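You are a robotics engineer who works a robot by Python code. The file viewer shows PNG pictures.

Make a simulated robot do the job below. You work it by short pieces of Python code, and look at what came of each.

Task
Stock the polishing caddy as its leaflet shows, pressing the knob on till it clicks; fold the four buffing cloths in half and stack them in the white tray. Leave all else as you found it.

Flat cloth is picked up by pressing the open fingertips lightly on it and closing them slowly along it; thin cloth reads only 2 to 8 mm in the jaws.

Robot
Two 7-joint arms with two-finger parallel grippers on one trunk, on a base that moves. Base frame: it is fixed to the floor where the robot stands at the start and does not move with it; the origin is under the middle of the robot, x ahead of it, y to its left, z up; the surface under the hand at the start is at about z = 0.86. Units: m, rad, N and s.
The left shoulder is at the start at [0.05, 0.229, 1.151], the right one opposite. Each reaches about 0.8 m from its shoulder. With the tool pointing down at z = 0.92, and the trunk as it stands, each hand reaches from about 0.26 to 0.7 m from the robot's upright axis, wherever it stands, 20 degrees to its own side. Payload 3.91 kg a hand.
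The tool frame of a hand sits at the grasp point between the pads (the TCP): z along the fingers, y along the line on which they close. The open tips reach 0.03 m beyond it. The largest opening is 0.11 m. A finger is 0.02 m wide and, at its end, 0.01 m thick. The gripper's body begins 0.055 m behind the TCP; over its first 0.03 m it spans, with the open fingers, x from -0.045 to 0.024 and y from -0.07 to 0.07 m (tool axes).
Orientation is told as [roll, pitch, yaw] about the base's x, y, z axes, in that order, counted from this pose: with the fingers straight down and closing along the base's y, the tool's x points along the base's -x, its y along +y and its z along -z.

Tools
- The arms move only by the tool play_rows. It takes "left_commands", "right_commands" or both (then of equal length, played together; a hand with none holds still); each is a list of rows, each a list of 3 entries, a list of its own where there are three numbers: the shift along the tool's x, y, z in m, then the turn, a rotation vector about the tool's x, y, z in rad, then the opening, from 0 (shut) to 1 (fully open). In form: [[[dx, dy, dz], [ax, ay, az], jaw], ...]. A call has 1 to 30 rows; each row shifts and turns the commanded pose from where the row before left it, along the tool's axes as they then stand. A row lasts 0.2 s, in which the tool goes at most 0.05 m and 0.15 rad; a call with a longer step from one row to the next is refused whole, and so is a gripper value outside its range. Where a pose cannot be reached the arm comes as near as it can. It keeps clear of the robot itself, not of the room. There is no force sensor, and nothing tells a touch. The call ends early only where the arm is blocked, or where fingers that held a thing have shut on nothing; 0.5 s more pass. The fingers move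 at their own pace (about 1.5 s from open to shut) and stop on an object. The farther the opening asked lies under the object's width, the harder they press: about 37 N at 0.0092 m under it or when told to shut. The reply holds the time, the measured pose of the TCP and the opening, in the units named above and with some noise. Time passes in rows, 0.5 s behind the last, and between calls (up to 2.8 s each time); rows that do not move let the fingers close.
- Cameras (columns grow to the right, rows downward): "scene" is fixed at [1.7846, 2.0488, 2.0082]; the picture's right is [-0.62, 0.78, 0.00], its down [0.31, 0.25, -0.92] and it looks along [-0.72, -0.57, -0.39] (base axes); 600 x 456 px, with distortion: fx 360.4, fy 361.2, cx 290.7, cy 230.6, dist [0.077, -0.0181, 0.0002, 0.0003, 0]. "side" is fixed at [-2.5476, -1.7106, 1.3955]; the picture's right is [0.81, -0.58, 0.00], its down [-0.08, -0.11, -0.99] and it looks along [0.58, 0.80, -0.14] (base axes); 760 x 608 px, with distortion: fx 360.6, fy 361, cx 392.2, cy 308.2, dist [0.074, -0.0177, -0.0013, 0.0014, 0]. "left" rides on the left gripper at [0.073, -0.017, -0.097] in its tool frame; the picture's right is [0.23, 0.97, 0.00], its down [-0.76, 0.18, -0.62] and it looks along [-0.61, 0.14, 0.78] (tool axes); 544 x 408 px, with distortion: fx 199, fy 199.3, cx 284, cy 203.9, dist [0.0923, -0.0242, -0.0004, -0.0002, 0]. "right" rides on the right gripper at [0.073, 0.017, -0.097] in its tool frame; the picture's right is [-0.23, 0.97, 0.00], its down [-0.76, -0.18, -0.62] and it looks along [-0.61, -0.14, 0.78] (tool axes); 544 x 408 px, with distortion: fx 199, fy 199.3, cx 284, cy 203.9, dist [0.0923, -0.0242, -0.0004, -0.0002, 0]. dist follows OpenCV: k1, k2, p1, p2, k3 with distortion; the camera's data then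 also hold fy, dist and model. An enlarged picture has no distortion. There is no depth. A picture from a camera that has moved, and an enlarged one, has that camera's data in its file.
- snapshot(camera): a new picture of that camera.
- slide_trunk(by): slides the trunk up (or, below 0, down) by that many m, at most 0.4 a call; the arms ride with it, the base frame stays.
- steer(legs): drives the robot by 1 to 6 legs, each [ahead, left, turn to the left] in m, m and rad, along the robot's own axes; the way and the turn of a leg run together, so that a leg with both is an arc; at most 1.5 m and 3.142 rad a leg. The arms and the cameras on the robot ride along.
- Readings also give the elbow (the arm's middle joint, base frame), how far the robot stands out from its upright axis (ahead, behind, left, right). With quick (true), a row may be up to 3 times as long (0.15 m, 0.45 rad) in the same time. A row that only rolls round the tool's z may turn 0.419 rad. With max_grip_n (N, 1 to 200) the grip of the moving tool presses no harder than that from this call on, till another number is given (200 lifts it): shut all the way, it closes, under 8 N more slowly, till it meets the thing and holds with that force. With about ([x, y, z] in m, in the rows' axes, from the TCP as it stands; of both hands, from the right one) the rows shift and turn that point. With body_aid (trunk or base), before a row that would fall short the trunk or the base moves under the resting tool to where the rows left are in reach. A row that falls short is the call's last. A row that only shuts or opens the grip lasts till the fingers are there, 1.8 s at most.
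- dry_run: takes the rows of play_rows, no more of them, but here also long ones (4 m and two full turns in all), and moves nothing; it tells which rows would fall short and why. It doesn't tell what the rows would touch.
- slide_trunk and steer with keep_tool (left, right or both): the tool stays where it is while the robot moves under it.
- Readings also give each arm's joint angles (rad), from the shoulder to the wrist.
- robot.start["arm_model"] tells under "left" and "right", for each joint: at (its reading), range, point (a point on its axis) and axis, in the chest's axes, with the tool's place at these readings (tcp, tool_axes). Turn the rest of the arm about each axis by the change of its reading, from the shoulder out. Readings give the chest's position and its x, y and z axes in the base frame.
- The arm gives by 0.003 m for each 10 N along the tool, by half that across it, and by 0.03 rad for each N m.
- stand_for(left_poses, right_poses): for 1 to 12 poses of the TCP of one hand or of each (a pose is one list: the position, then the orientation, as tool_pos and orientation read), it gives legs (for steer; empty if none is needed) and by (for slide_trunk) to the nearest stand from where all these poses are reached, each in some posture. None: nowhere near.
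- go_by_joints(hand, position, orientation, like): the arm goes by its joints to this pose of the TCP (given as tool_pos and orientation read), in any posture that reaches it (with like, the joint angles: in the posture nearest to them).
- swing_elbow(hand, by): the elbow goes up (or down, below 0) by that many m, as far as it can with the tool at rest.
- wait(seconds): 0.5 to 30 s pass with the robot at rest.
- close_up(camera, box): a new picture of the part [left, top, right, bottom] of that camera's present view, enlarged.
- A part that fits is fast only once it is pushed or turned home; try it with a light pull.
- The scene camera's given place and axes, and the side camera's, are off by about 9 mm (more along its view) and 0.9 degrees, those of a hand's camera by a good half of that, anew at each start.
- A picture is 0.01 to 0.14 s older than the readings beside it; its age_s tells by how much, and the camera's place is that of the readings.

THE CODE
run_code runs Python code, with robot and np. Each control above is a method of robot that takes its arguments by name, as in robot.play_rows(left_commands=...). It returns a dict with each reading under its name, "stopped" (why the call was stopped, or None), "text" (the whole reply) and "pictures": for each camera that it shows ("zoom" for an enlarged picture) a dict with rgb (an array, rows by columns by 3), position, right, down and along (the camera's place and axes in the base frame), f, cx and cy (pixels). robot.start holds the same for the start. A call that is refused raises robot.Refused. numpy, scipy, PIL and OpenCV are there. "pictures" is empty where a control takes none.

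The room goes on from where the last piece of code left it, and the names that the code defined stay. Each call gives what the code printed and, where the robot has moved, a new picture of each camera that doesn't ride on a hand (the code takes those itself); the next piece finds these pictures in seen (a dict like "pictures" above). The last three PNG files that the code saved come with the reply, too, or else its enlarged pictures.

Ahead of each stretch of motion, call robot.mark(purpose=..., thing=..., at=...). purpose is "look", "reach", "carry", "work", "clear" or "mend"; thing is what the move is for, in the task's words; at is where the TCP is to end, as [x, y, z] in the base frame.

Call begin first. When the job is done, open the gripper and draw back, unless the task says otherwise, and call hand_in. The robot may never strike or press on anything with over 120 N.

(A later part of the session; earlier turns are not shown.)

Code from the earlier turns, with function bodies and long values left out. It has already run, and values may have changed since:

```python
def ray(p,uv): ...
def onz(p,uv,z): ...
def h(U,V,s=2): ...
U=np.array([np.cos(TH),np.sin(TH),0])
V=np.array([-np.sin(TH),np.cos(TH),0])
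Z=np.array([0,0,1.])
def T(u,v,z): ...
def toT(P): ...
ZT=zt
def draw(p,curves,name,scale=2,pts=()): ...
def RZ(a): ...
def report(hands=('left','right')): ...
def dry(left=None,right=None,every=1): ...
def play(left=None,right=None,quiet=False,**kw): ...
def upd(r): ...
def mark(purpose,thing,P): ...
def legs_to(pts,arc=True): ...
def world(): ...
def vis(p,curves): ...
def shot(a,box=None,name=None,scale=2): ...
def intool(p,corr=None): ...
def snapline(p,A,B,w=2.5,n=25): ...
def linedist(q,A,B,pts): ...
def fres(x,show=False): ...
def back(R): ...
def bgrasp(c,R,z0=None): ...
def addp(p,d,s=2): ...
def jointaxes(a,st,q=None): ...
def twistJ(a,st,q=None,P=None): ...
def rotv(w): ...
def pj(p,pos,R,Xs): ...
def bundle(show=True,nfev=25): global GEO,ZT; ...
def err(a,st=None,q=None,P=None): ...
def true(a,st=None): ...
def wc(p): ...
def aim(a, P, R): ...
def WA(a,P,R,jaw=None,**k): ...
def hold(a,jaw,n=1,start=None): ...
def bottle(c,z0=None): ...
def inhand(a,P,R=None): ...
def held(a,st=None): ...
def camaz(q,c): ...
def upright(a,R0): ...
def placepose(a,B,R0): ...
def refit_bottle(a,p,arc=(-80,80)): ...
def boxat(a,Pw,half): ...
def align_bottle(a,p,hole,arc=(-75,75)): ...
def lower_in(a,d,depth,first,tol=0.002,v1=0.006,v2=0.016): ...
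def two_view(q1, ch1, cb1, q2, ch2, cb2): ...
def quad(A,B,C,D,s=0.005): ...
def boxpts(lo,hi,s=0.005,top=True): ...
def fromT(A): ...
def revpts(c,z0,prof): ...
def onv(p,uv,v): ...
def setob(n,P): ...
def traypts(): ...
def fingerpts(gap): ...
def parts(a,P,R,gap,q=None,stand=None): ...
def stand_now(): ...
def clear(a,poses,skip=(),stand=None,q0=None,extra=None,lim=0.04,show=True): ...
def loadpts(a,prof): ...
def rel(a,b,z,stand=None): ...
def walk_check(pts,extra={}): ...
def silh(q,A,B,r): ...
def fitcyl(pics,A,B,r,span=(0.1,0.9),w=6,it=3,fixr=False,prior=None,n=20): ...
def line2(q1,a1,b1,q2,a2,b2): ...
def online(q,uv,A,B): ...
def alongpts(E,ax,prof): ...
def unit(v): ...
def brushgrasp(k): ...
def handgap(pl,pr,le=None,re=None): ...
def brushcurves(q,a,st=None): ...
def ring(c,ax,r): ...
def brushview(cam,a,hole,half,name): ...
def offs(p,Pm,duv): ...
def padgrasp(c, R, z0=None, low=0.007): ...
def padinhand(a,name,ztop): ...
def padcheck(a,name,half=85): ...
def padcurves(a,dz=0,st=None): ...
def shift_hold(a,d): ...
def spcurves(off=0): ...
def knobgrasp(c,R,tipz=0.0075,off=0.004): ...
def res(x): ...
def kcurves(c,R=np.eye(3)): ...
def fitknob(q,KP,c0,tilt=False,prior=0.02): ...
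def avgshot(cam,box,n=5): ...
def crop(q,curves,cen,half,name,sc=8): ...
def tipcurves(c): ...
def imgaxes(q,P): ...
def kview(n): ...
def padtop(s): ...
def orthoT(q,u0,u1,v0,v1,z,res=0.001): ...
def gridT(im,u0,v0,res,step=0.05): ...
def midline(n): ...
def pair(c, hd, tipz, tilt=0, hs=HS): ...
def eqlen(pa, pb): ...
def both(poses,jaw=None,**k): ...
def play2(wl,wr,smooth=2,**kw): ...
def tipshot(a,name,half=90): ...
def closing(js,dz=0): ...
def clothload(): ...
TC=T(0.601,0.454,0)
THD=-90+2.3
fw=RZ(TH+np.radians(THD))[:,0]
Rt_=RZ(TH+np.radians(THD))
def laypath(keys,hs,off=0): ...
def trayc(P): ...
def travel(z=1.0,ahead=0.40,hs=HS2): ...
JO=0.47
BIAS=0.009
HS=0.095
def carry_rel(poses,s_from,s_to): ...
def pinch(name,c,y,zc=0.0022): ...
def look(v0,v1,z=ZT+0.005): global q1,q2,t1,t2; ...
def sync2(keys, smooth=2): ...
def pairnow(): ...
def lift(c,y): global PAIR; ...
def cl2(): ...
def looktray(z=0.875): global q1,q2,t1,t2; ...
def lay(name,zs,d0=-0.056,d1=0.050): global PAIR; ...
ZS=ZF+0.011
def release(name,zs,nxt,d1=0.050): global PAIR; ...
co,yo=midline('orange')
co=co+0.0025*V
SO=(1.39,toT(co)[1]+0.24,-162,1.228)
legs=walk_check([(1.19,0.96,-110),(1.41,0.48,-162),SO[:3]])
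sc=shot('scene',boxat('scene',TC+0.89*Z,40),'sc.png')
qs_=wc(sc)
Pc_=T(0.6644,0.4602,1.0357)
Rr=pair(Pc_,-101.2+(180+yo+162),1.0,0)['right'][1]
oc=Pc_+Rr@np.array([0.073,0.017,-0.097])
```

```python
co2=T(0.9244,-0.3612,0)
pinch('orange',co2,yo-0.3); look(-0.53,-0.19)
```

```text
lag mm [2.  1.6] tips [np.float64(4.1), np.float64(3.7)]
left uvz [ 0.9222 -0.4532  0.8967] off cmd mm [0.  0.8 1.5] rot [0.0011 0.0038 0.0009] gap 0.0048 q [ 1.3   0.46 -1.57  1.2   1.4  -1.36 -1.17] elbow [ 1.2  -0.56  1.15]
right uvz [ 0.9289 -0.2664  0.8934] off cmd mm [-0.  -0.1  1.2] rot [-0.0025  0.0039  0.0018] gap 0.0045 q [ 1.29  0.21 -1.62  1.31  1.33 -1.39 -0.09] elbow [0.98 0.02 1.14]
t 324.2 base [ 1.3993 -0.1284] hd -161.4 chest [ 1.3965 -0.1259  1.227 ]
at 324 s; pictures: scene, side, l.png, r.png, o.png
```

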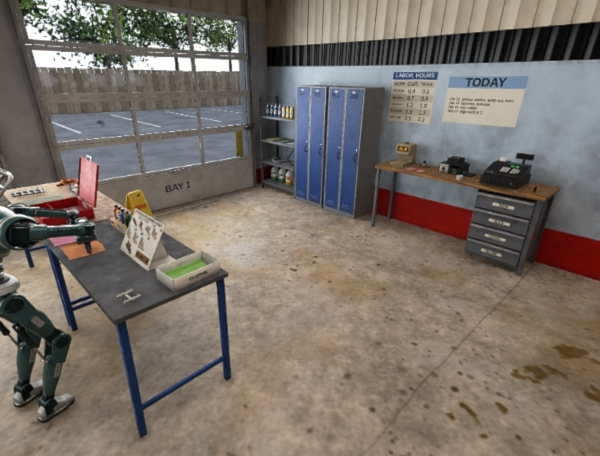

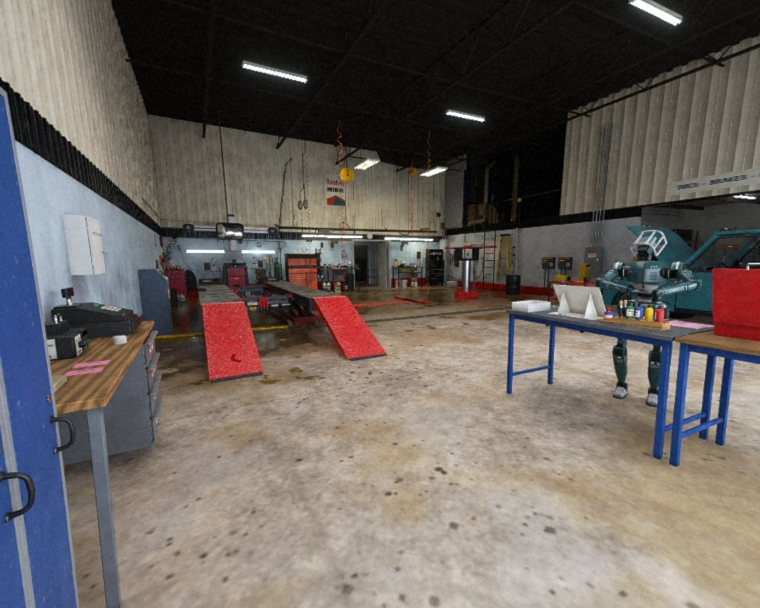

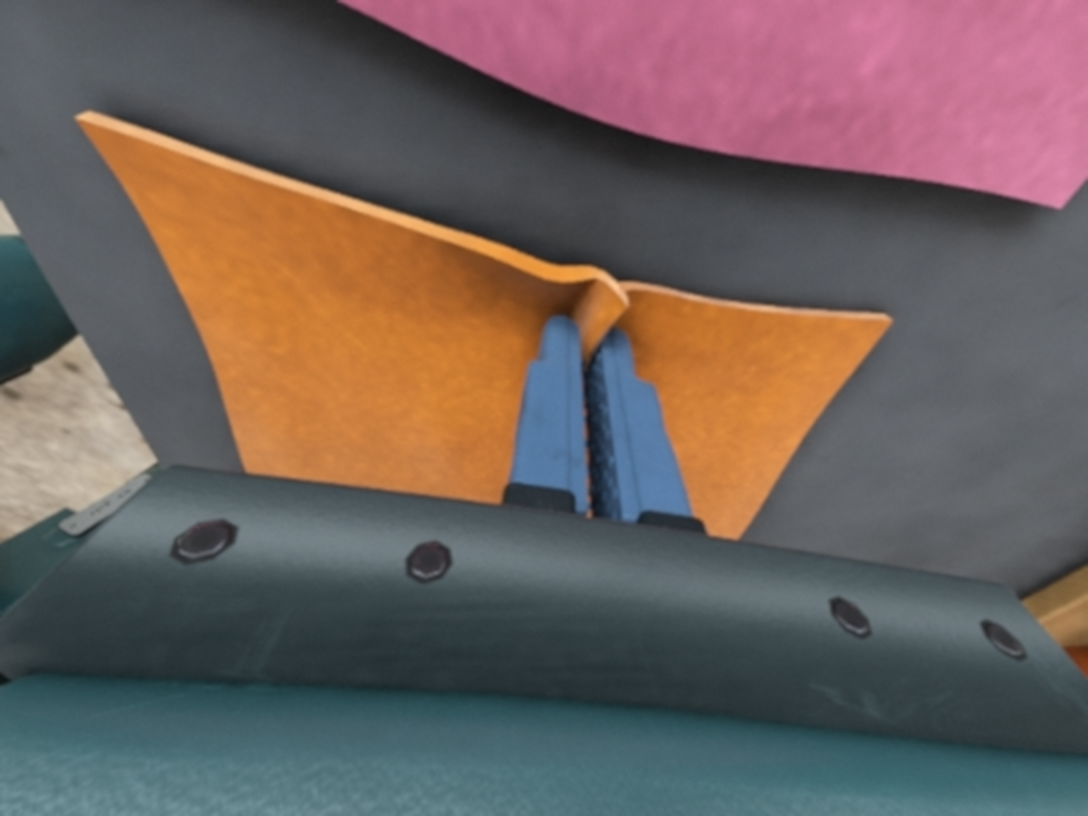

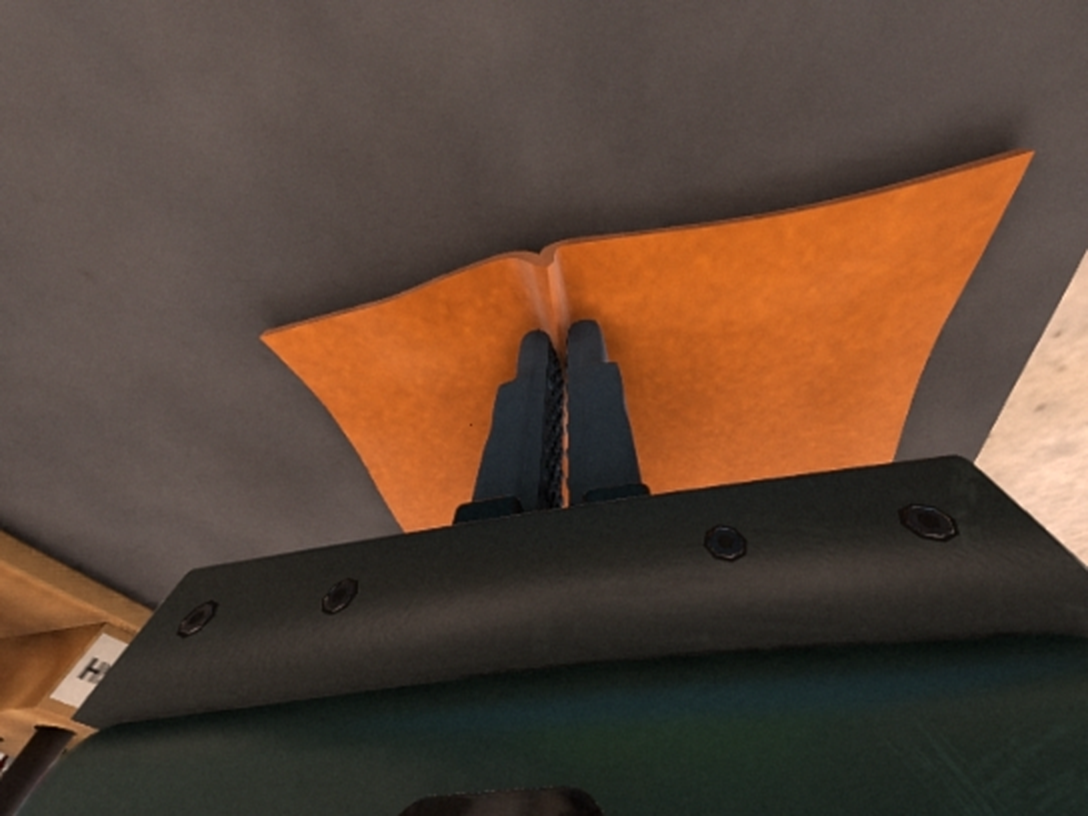

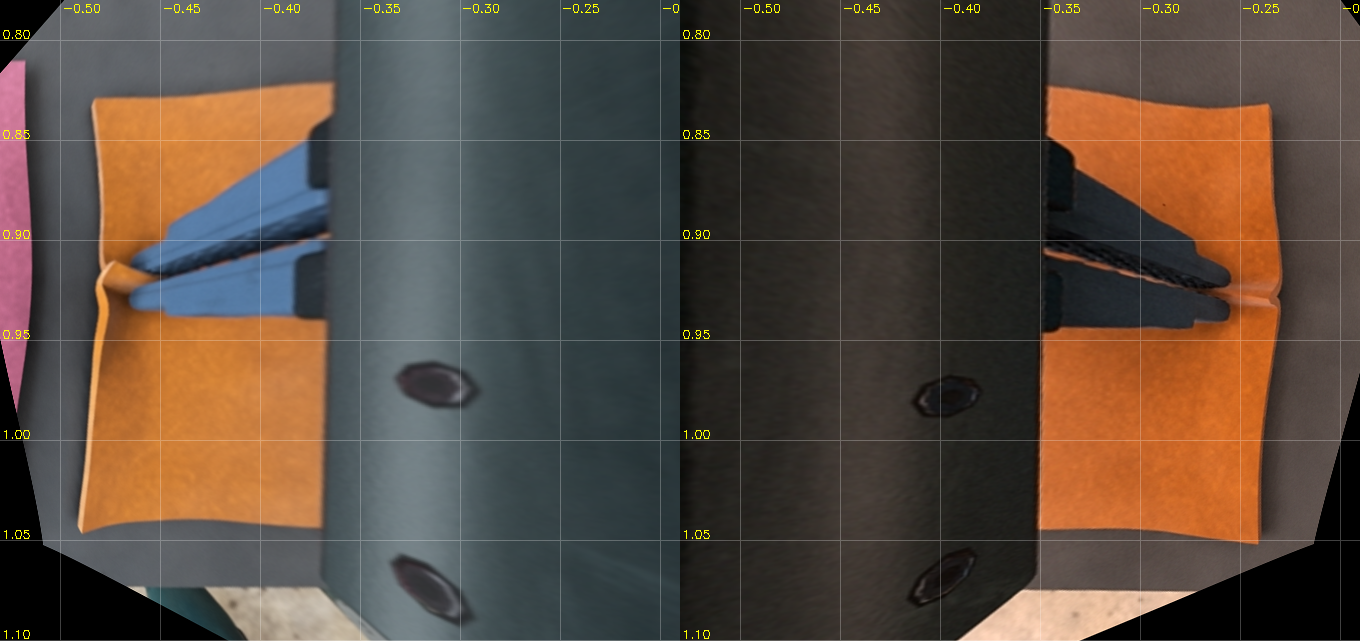

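```python
DE=0.02
pL,pR=lift(co2,yo-0.3); print(len(pL)); clear('left',pL); clear('right',pR); r=dry(pL,pR)
if 'every row is in reach' in r['text']:
    mark('work','orange buffing cloth',pR[-1][0]); play(pL,pR)
    t1=shot('left',None,'l.png'); t2=shot('right',None,'r.png')
    sc=shot('scene',boxat('scene',pairnow()[0]-0.05*Z,45),'sc.png')
    legs=walk_check([(1.415,0.48,-162),(1.18,0.96,-112),(0.76,0.92,-102)],extra=cl2())
```

```text
15
left ik err 0.0000 margin 0.40 q [ 1.79  0.32 -1.63  1.49  1.78 -1.59 -0.15] | fingers-table 9mm@0
right ik err 0.0000 margin 0.38 q [ 1.77  0.53 -1.64  1.42  1.74 -1.62 -0.93] | fingers-table 6mm@0
DRY 15 every row is in reach
left uvz [ 0.9555 -0.3106  1.1121] off cmd mm [0.3 0.4 0.4] rot [-0.0001  0.0004 -0.0025] gap 0.004 q [ 1.64  0.31 -1.43  1.49  1.63 -1.74 -0.13] elbow [ 1.16 -0.53  1.25]
right uvz [ 0.8512 -0.1529  1.1092] off cmd mm [-0.2 -0.4 -0.2] rot [ 0.0025  0.001  -0.0008] gap 0.0043 q [ 1.62  0.52 -1.42  1.42  1.59 -1.76 -0.92] elbow [0.97 0.12 1.24]
t 327.6 base [ 1.3993 -0.1284] hd -161.4 chest [ 1.3964 -0.1259  1.2268]
legs [[-0.207, -0.57, -0.006], [-0.161, -0.528, 0.873], [0.161, -0.39, 0.175]] axis-table 0.31 axis-leg 0.34
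left load-tray 16mm@42, load-rest 73mm@36
right load-tray 13mm@32, load-rest 71mm@21
at 330 s; pictures: scene, side, l.png, r.png, sc.png
```

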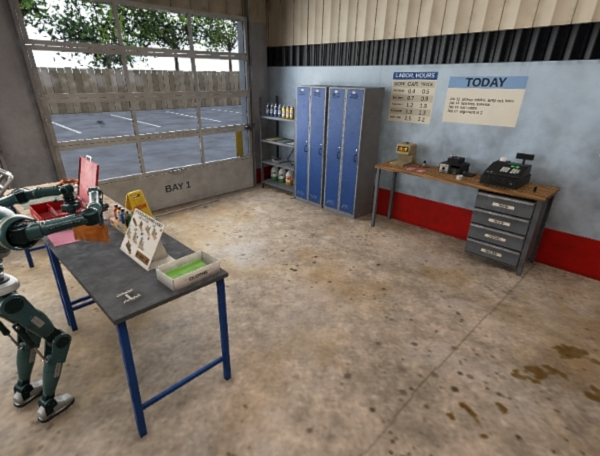

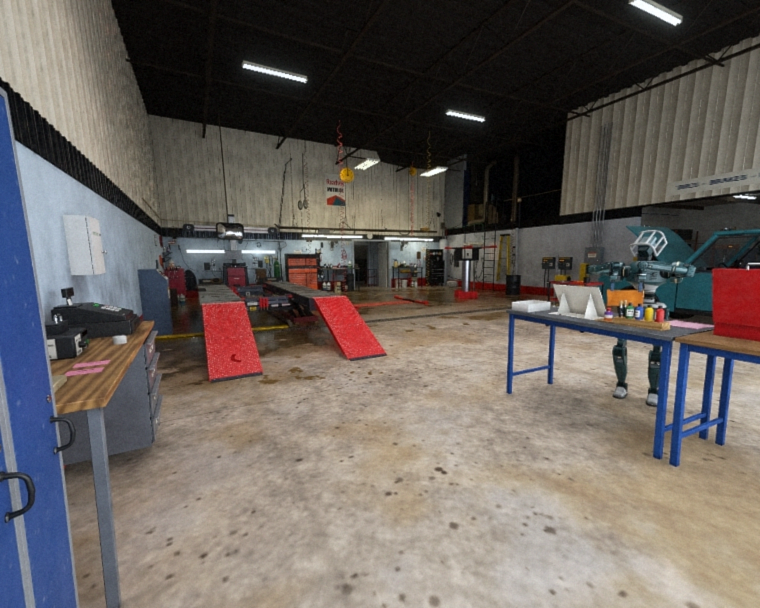

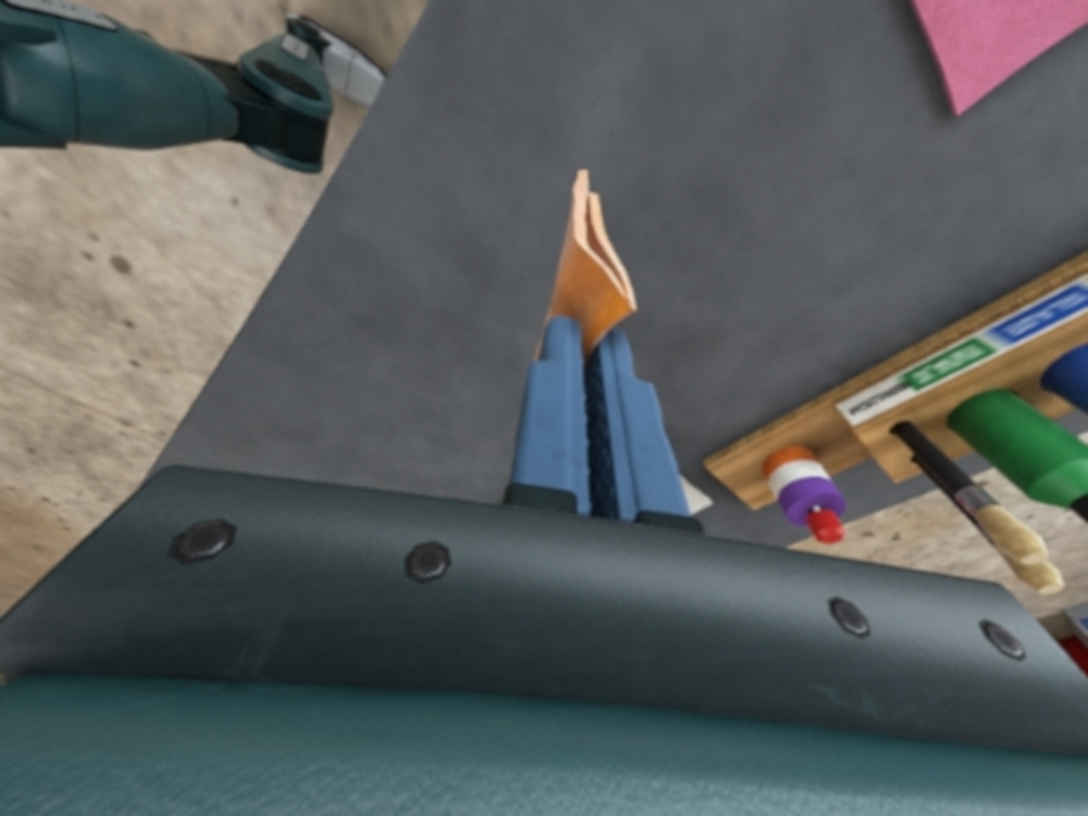

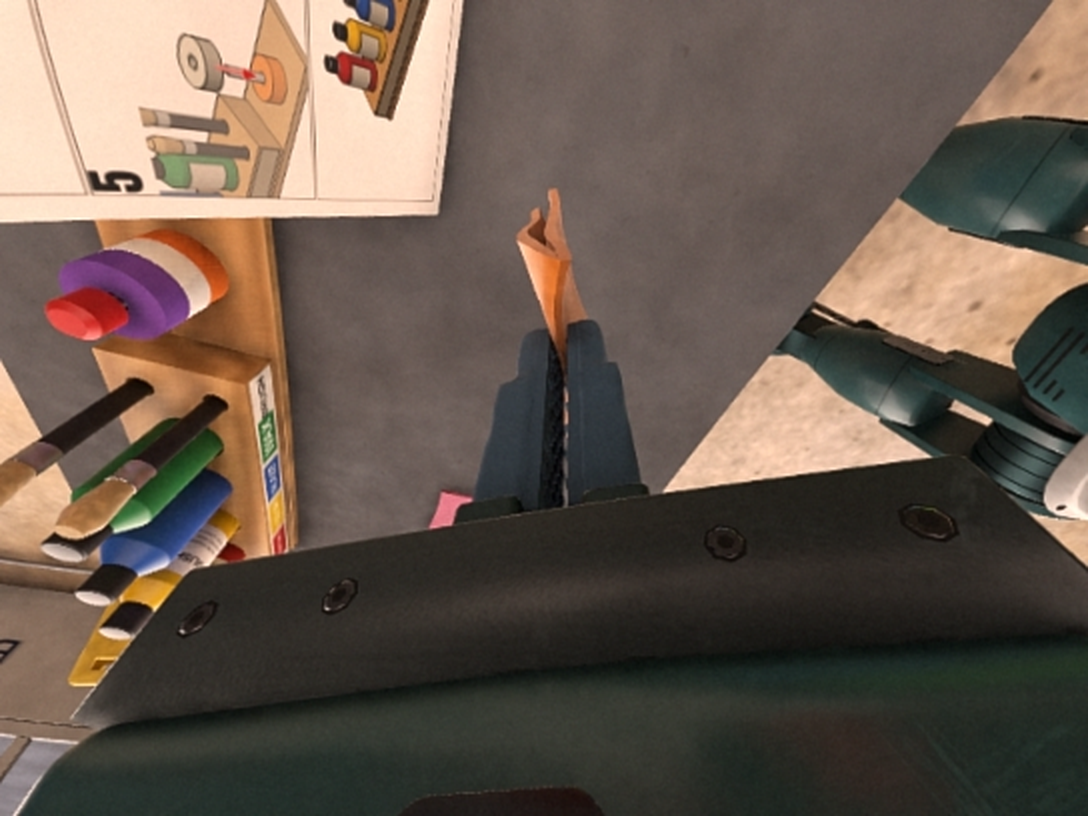

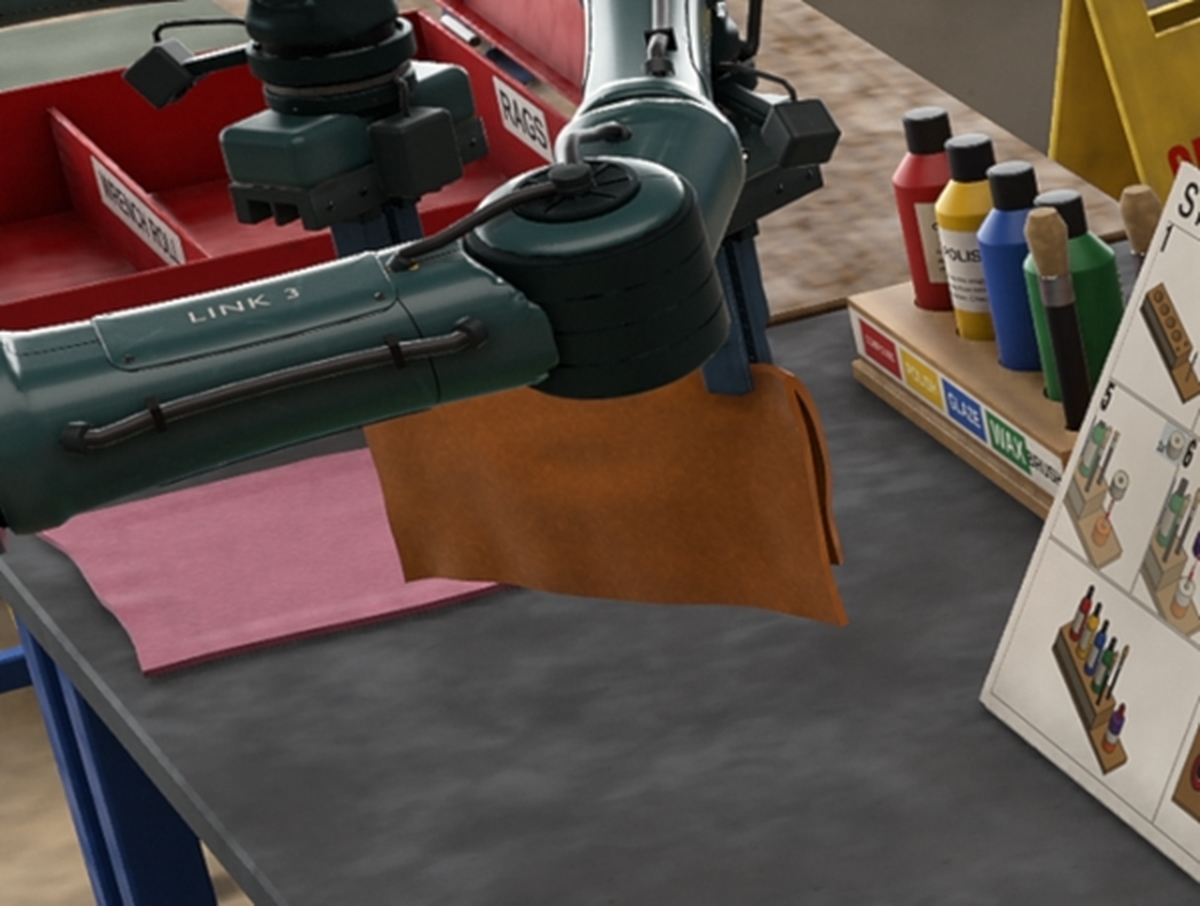

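```python
sd0=shot('side',boxat('side',pairnow()[0]-0.05*Z,30),'sd0.png')
mark('carry','orange buffing cloth',pair(TC-0.03*fw,THD,0.915,20,HS)['right'][0])
r=upd(robot.steer(legs=legs)); report()
looktray(0.89); pn=pairnow(); print(trayc(pn[0]),pn[1:])
sd=shot('side',boxat('side',TC+0.99*Z,30)); 
lat=Rt_[:,1]; rect=lambda L: np.array([pn[0]+s*0.125*lat-z*Z for s,z in ((-1,0),(1,0),(1,L),(-1,L),(-1,0))])
draw(wc(sd),[rect(0.10),rect(0.125)],'sd.png')
```

```text
left uvz [0.6977 0.4788 1.1123] off cmd mm [0. 0. 0.] rot [0. 0. 0.] gap 0.004 q [ 1.64  0.31 -1.43  1.49  1.63 -1.74 -0.13] elbow [0.99 0.54 1.25]
right uvz [0.5088 0.4735 1.1094] off cmd mm [0. 0. 0.] rot [0. 0. 0.] gap 0.0043 q [ 1.62  0.52 -1.42  1.42  1.59 -1.76 -0.92] elbow [0.34 0.72 1.24]
t 344.2 base [0.7718 0.9543] hd -103.0 chest [0.7708 0.952  1.2266]
[-0.0202  0.0028  1.0802] [np.float64(-88.91453365664051), np.float64(1.080244507152146), np.float64(-0.026876357741689002)]
at 344 s; pictures: scene, side, r.png, o.png, sd.png
```

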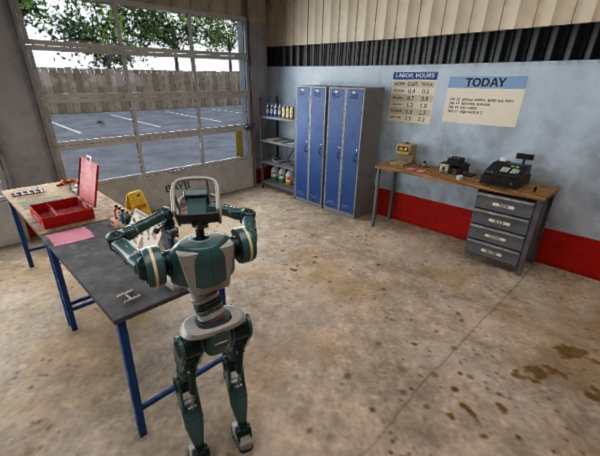

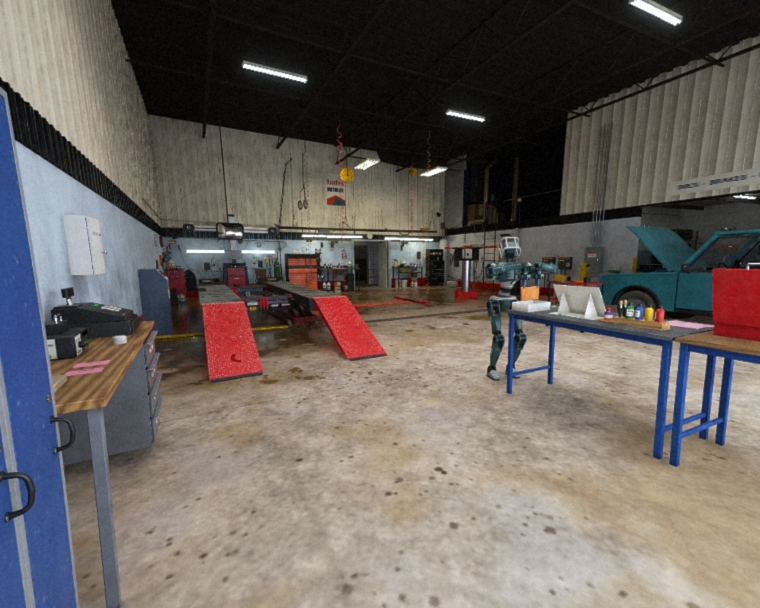

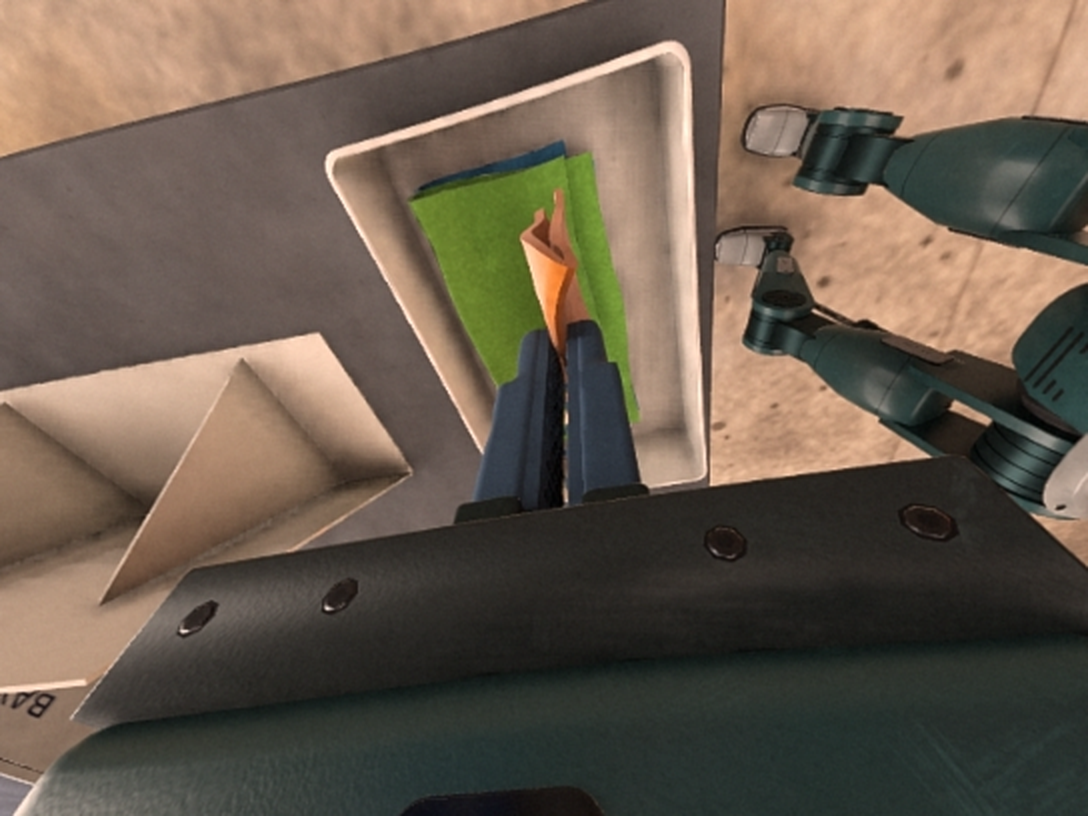

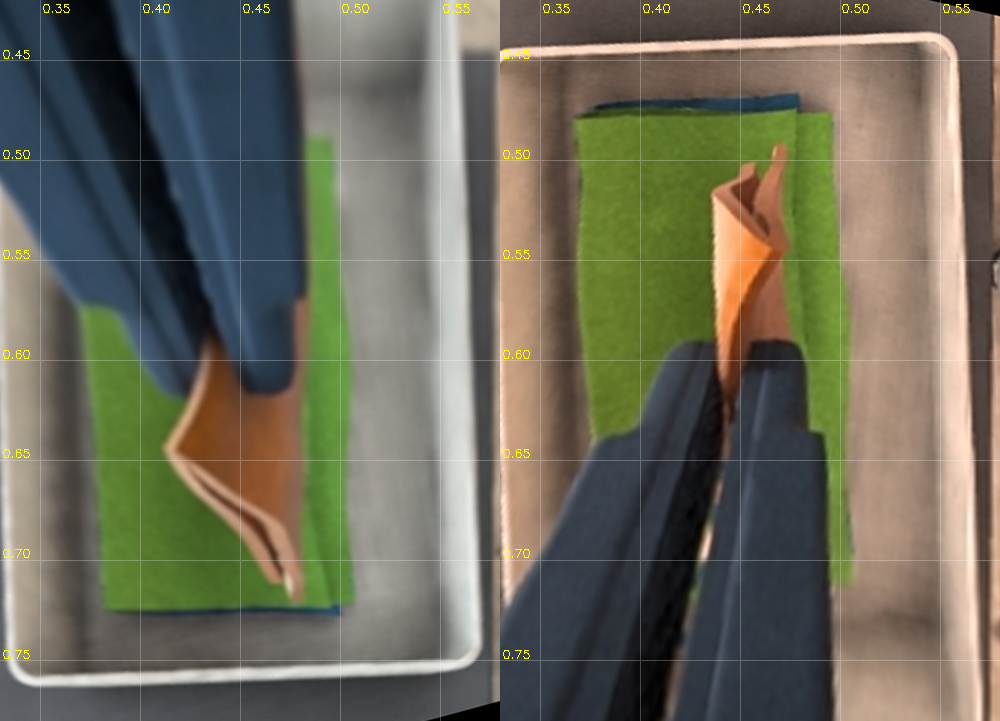

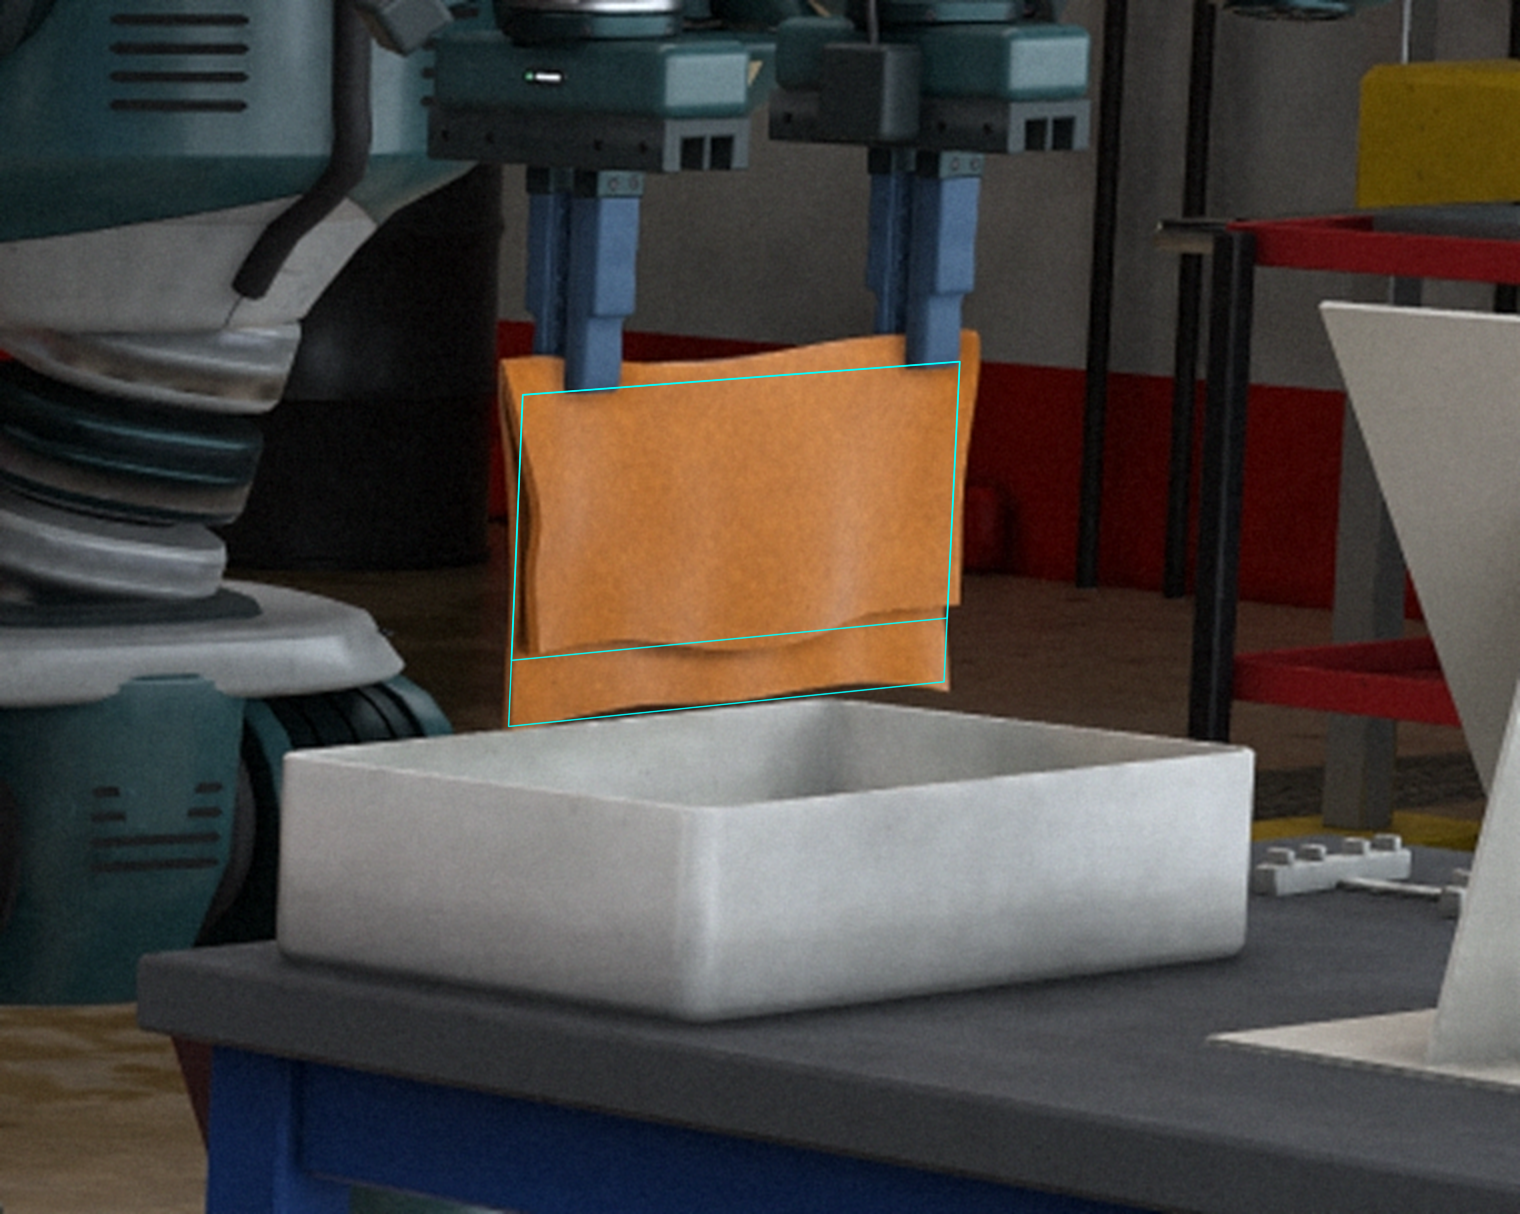

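```python
def layback(name,zfar,znear,d0=0.071,d1=-0.029):
    global PAIR
    PAIR=pairnow()
    keys=[(d0,zfar+0.168,6,0.022),(d0,zfar+0.143,6,0.010),(d0-0.007,zfar+0.122,7,0.009),(d0-0.015,zfar+0.102,8,0.009),(d1+0.036,(zfar+znear)/2+0.058,14,0.013),(d1,znear+0.03,20,0.012)]
    pL,pR=sync2([(TC+d*fw,THD,z,t,v) for d,z,t,v in keys])
    clear('left',pL+[(pL[-1][0],pL[-1][1],0.18)]); clear('right',pR+[(pR[-1][0],pR[-1][1],0.18)]); r=dry(pL,pR)
    assert 'every row is in reach' in r['text']
    mark('carry',name+' buffing cloth',pR[-1][0]); play(pL,pR)
layback('orange',0.903,0.885); looktray(0.905)
```

```text
left ik err 0.0000 margin 0.31 q [ 1.5   0.29 -1.82  1.75  1.11 -1.39  0.26] | fingers-tray 26mm@24, body-tray 36mm@23
right ik err 0.0000 margin 0.29 q [ 1.37  0.73 -1.65  1.78  1.11 -1.16 -0.69] | fingers-tray 27mm@24, body-tray 34mm@23
DRY 24 every row is in reach
left uvz [0.6942 0.4994 0.9439] off cmd mm [-0.8 -0.1 -0.2] rot [ 0.0029 -0.0046 -0.0024] gap 0.0039 q [ 1.41  0.3  -1.72  1.74  1.05 -1.47  0.21] elbow [0.99 0.54 1.18]
right uvz [0.5048 0.4901 0.9434] off cmd mm [-0.  -0.2  0. ] rot [ 0.0046  0.0012 -0.001 ] gap 0.0042 q [ 1.31  0.73 -1.56  1.78  1.08 -1.21 -0.71] elbow [0.3  0.77 1.16]
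t 349.4 base [0.7717 0.9542] hd -103.0 chest [0.7708 0.9517 1.2269]
at 349 s; pictures: scene, side, l.png, r.png, o.png
```

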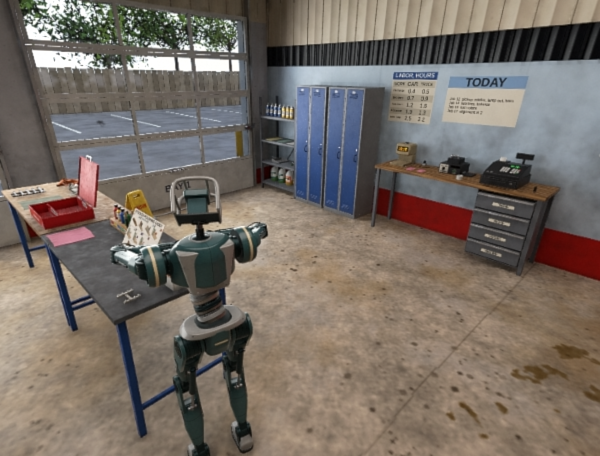

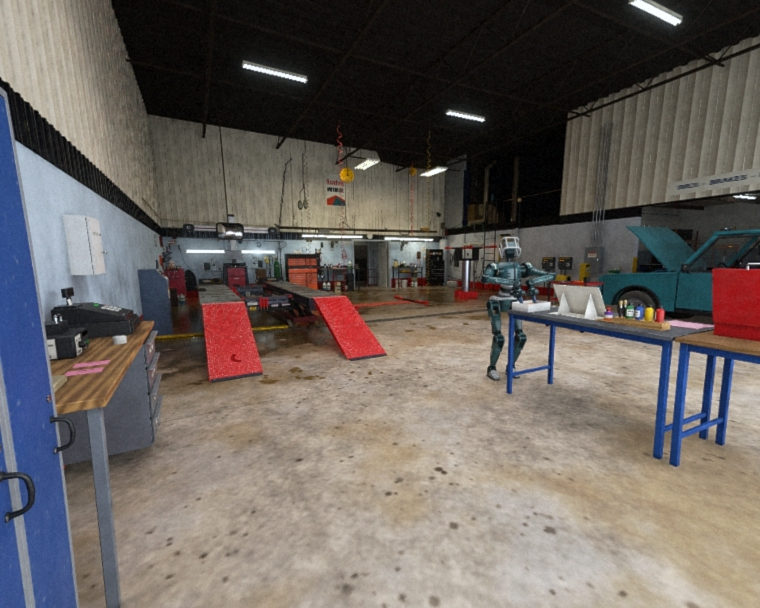

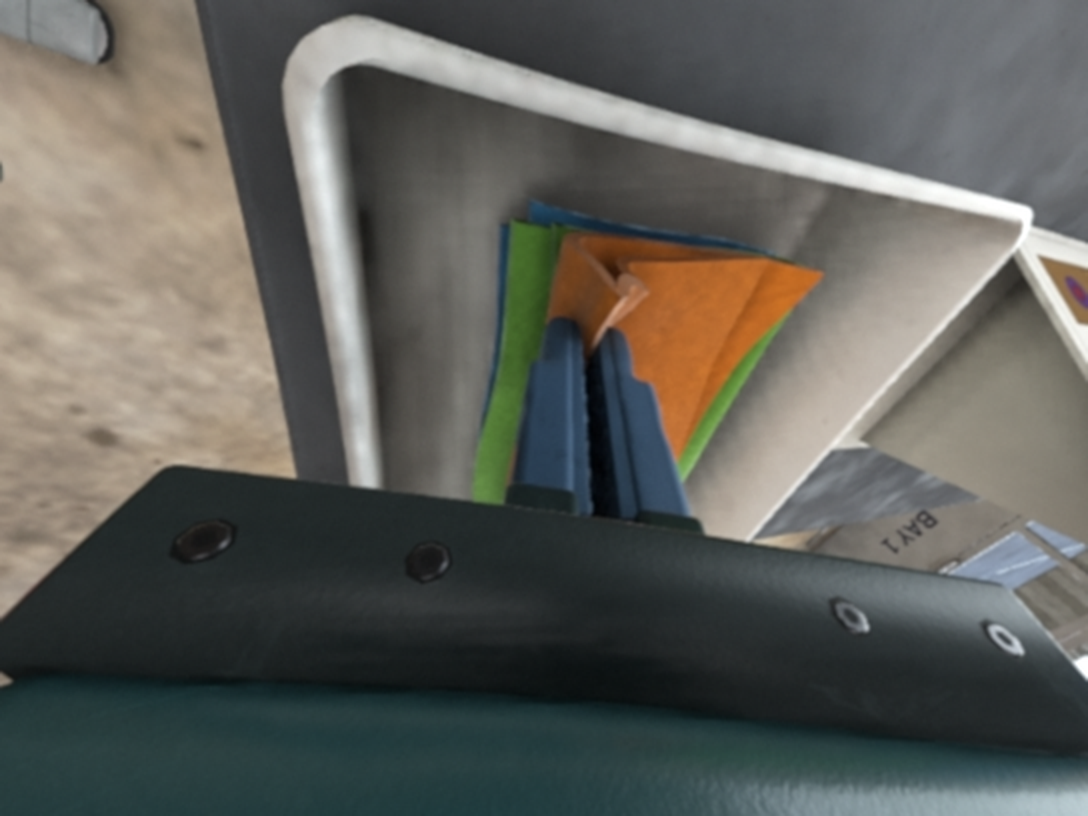

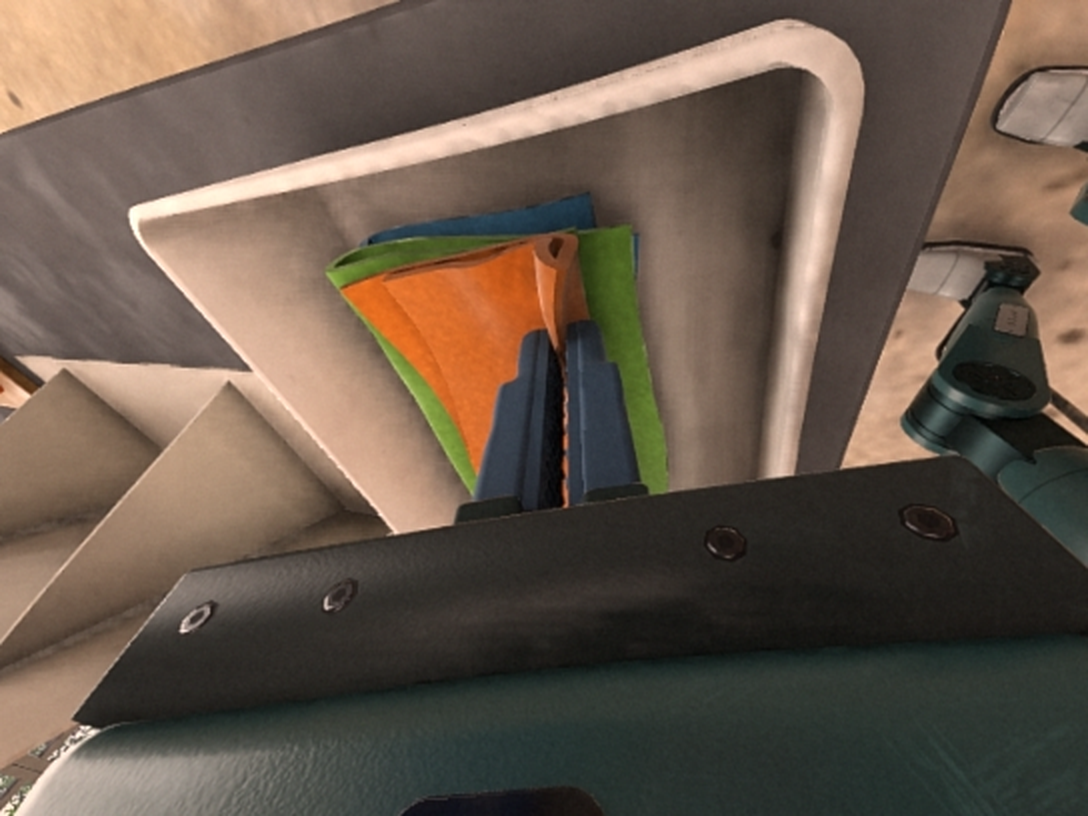

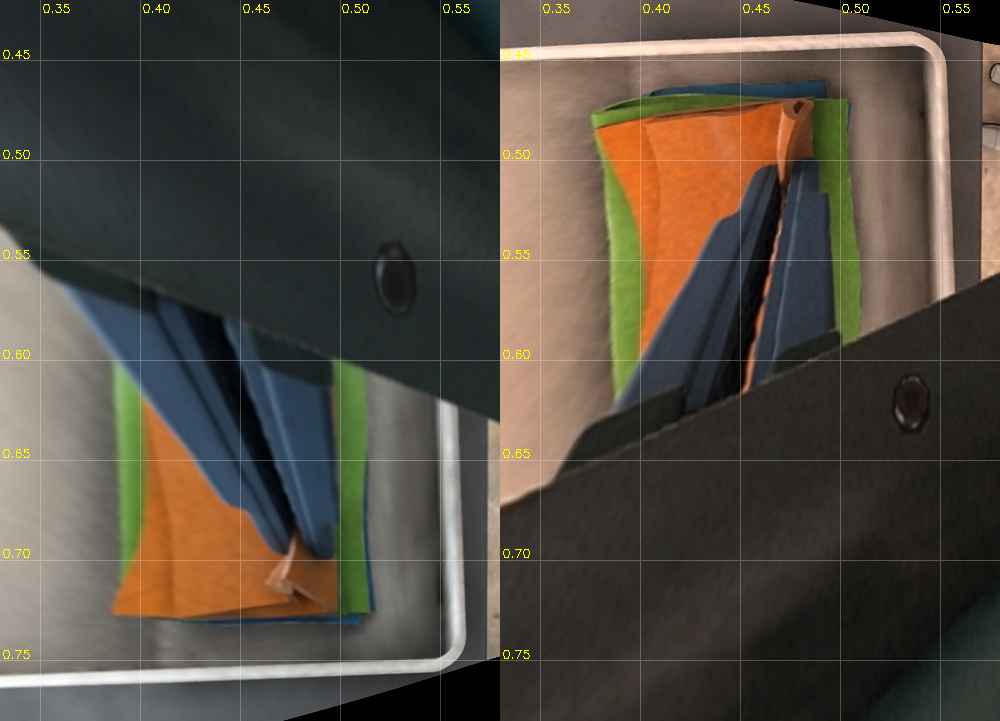

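```python
z1=shot('left',[300,100,440,250],'l.png'); z2=shot('right',[140,100,300,260],'r.png')
```

```text
at 349 s; pictures: l.png, r.png
```

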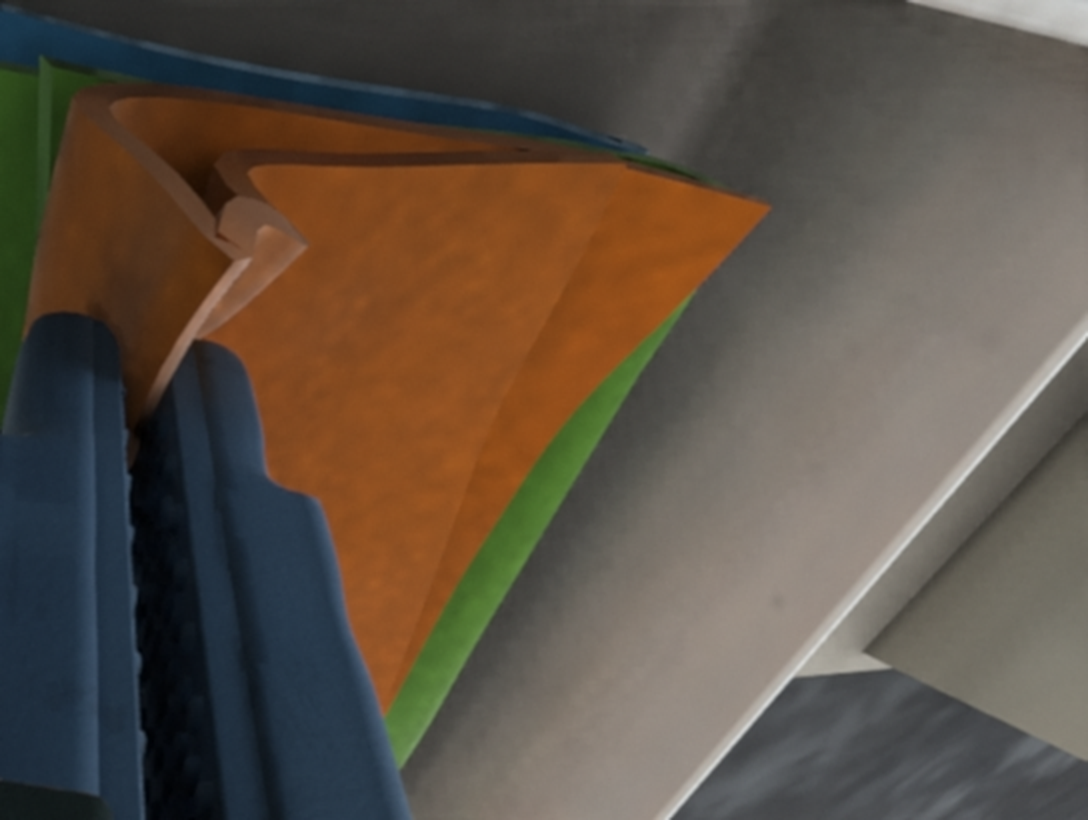

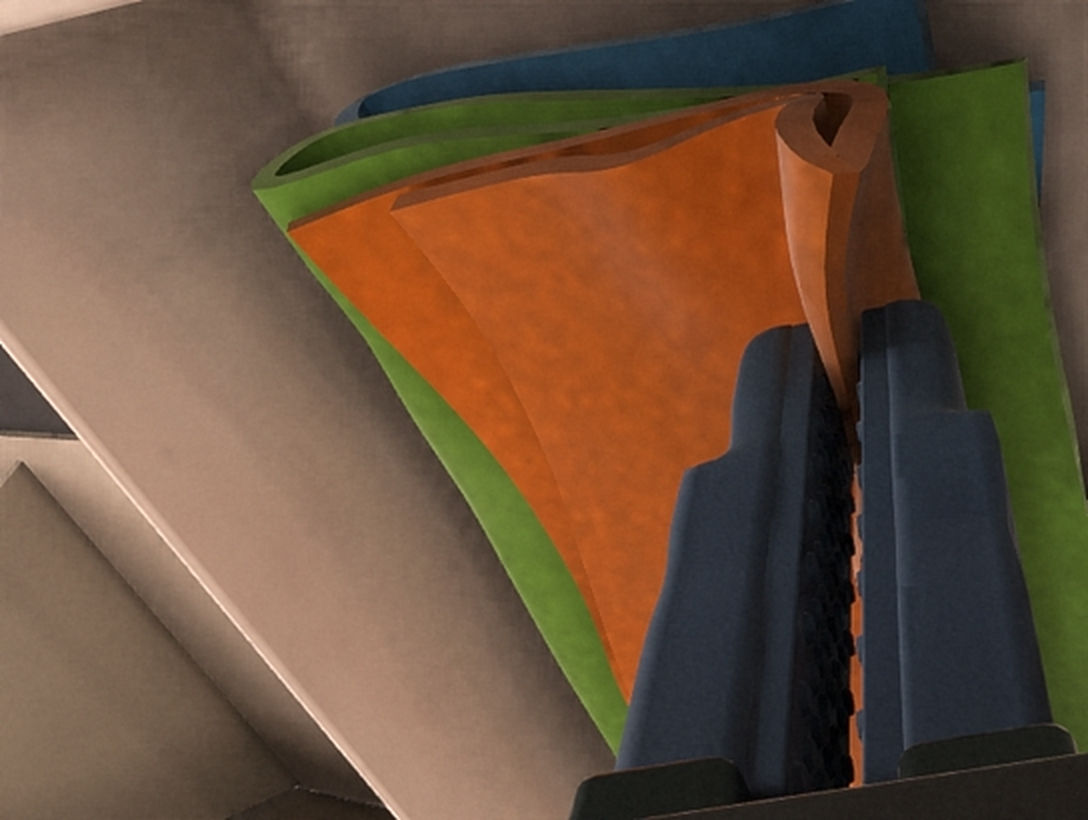

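```python
def releaseback(name,znear,nxt,d1=-0.038):
    global PAIR
    PAIR=pairnow()
    aL,aR=sync2([(TC+d1*fw,THD,znear+0.03,25,0.008)],smooth=1)
    PAIR=[TC+d1*fw,THD,znear+0.03,25]
    keys=[(TC+(d1-0.012)*fw,THD,znear+0.06,22,0.012),(TC+(d1-0.005)*fw,THD,0.99,10,0.03)]
    if nxt is not None:
        c,y,S=nxt; s=stand_now(); M=RZ(np.radians(s[2]-S[2])); keys.append((T(s[0],s[1],0)+M@(c-T(S[0],S[1],0)),180+y+s[2]-S[2],1.005,0,0.04))
    else: keys.append((TC-0.07*fw,THD,1.06,5,0.035))
    pL,pR=sync2(keys)
    i0=next(i for i,p_ in enumerate(pR) if p_[0][2]-0.03>0.965); jo=JO if nxt is not None else 0.8
    pL=[(P,R,0.18 if i<i0 else jo) for i,(P,R,_) in enumerate(pL)]; pR=[(P,R,0.18 if i<i0 else jo) for i,(P,R,_) in enumerate(pR)]
    pL=aL+[(*aL[-1][:2],0.18)]+pL; pR=aR+[(*aR[-1][:2],0.18)]+pR
    clear('left',pL); clear('right',pR); r=dry(pL,pR); assert 'every row is in reach' in r['text']
    mark('clear',name+' buffing cloth',pR[-1][0]); play(pL,pR)
cp,yp=midline('pink'); cp=cp+0.002*V-0.0105*U; SPK=(1.38,toT(cp)[1]+0.24,-162,1.228); print(toT(cp),yp,SPK)
releaseback('orange',0.885,(cp,yp,SPK)); looktray(0.90)
```

```text
[ 0.9231 -0.6454  0.    ] -1.2952602885472118 (1.38, np.float64(-0.40536247752241883), -162, 1.228)
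left ik err 0.0000 margin 0.48 q [ 1.62  0.58 -1.65  1.4   1.63 -1.53 -1.09] | fingers-tray 14mm@2, body-tray 35mm@1
right ik err 0.0000 margin 0.43 q [ 1.57  0.23 -1.58  1.45  1.58 -1.56 -0.01] | fingers-tray 15mm@2, body-tray 33mm@1
DRY 15 every row is in reach
left uvz [0.8189 0.3878 1.0372] off cmd mm [-0.  -0.3  0.3] rot [-0.0002  0.002  -0.0032] gap 0.0519 q [ 1.54  0.58 -1.52  1.4   1.56 -1.6  -1.09] elbow [1.07 0.55 1.22]
right uvz [0.66   0.488  1.0349] off cmd mm [-0.2 -0.7 -0. ] rot [0.0021 0.0032 0.0012] gap 0.0513 q [ 1.5   0.22 -1.46  1.44  1.5  -1.65 -0.01] elbow [0.42 0.67 1.2 ]
t 353.1 base [0.7717 0.9542] hd -103.0 chest [0.7707 0.9514 1.2229]
at 353 s; pictures: scene, side, l.png, r.png, o.png
```

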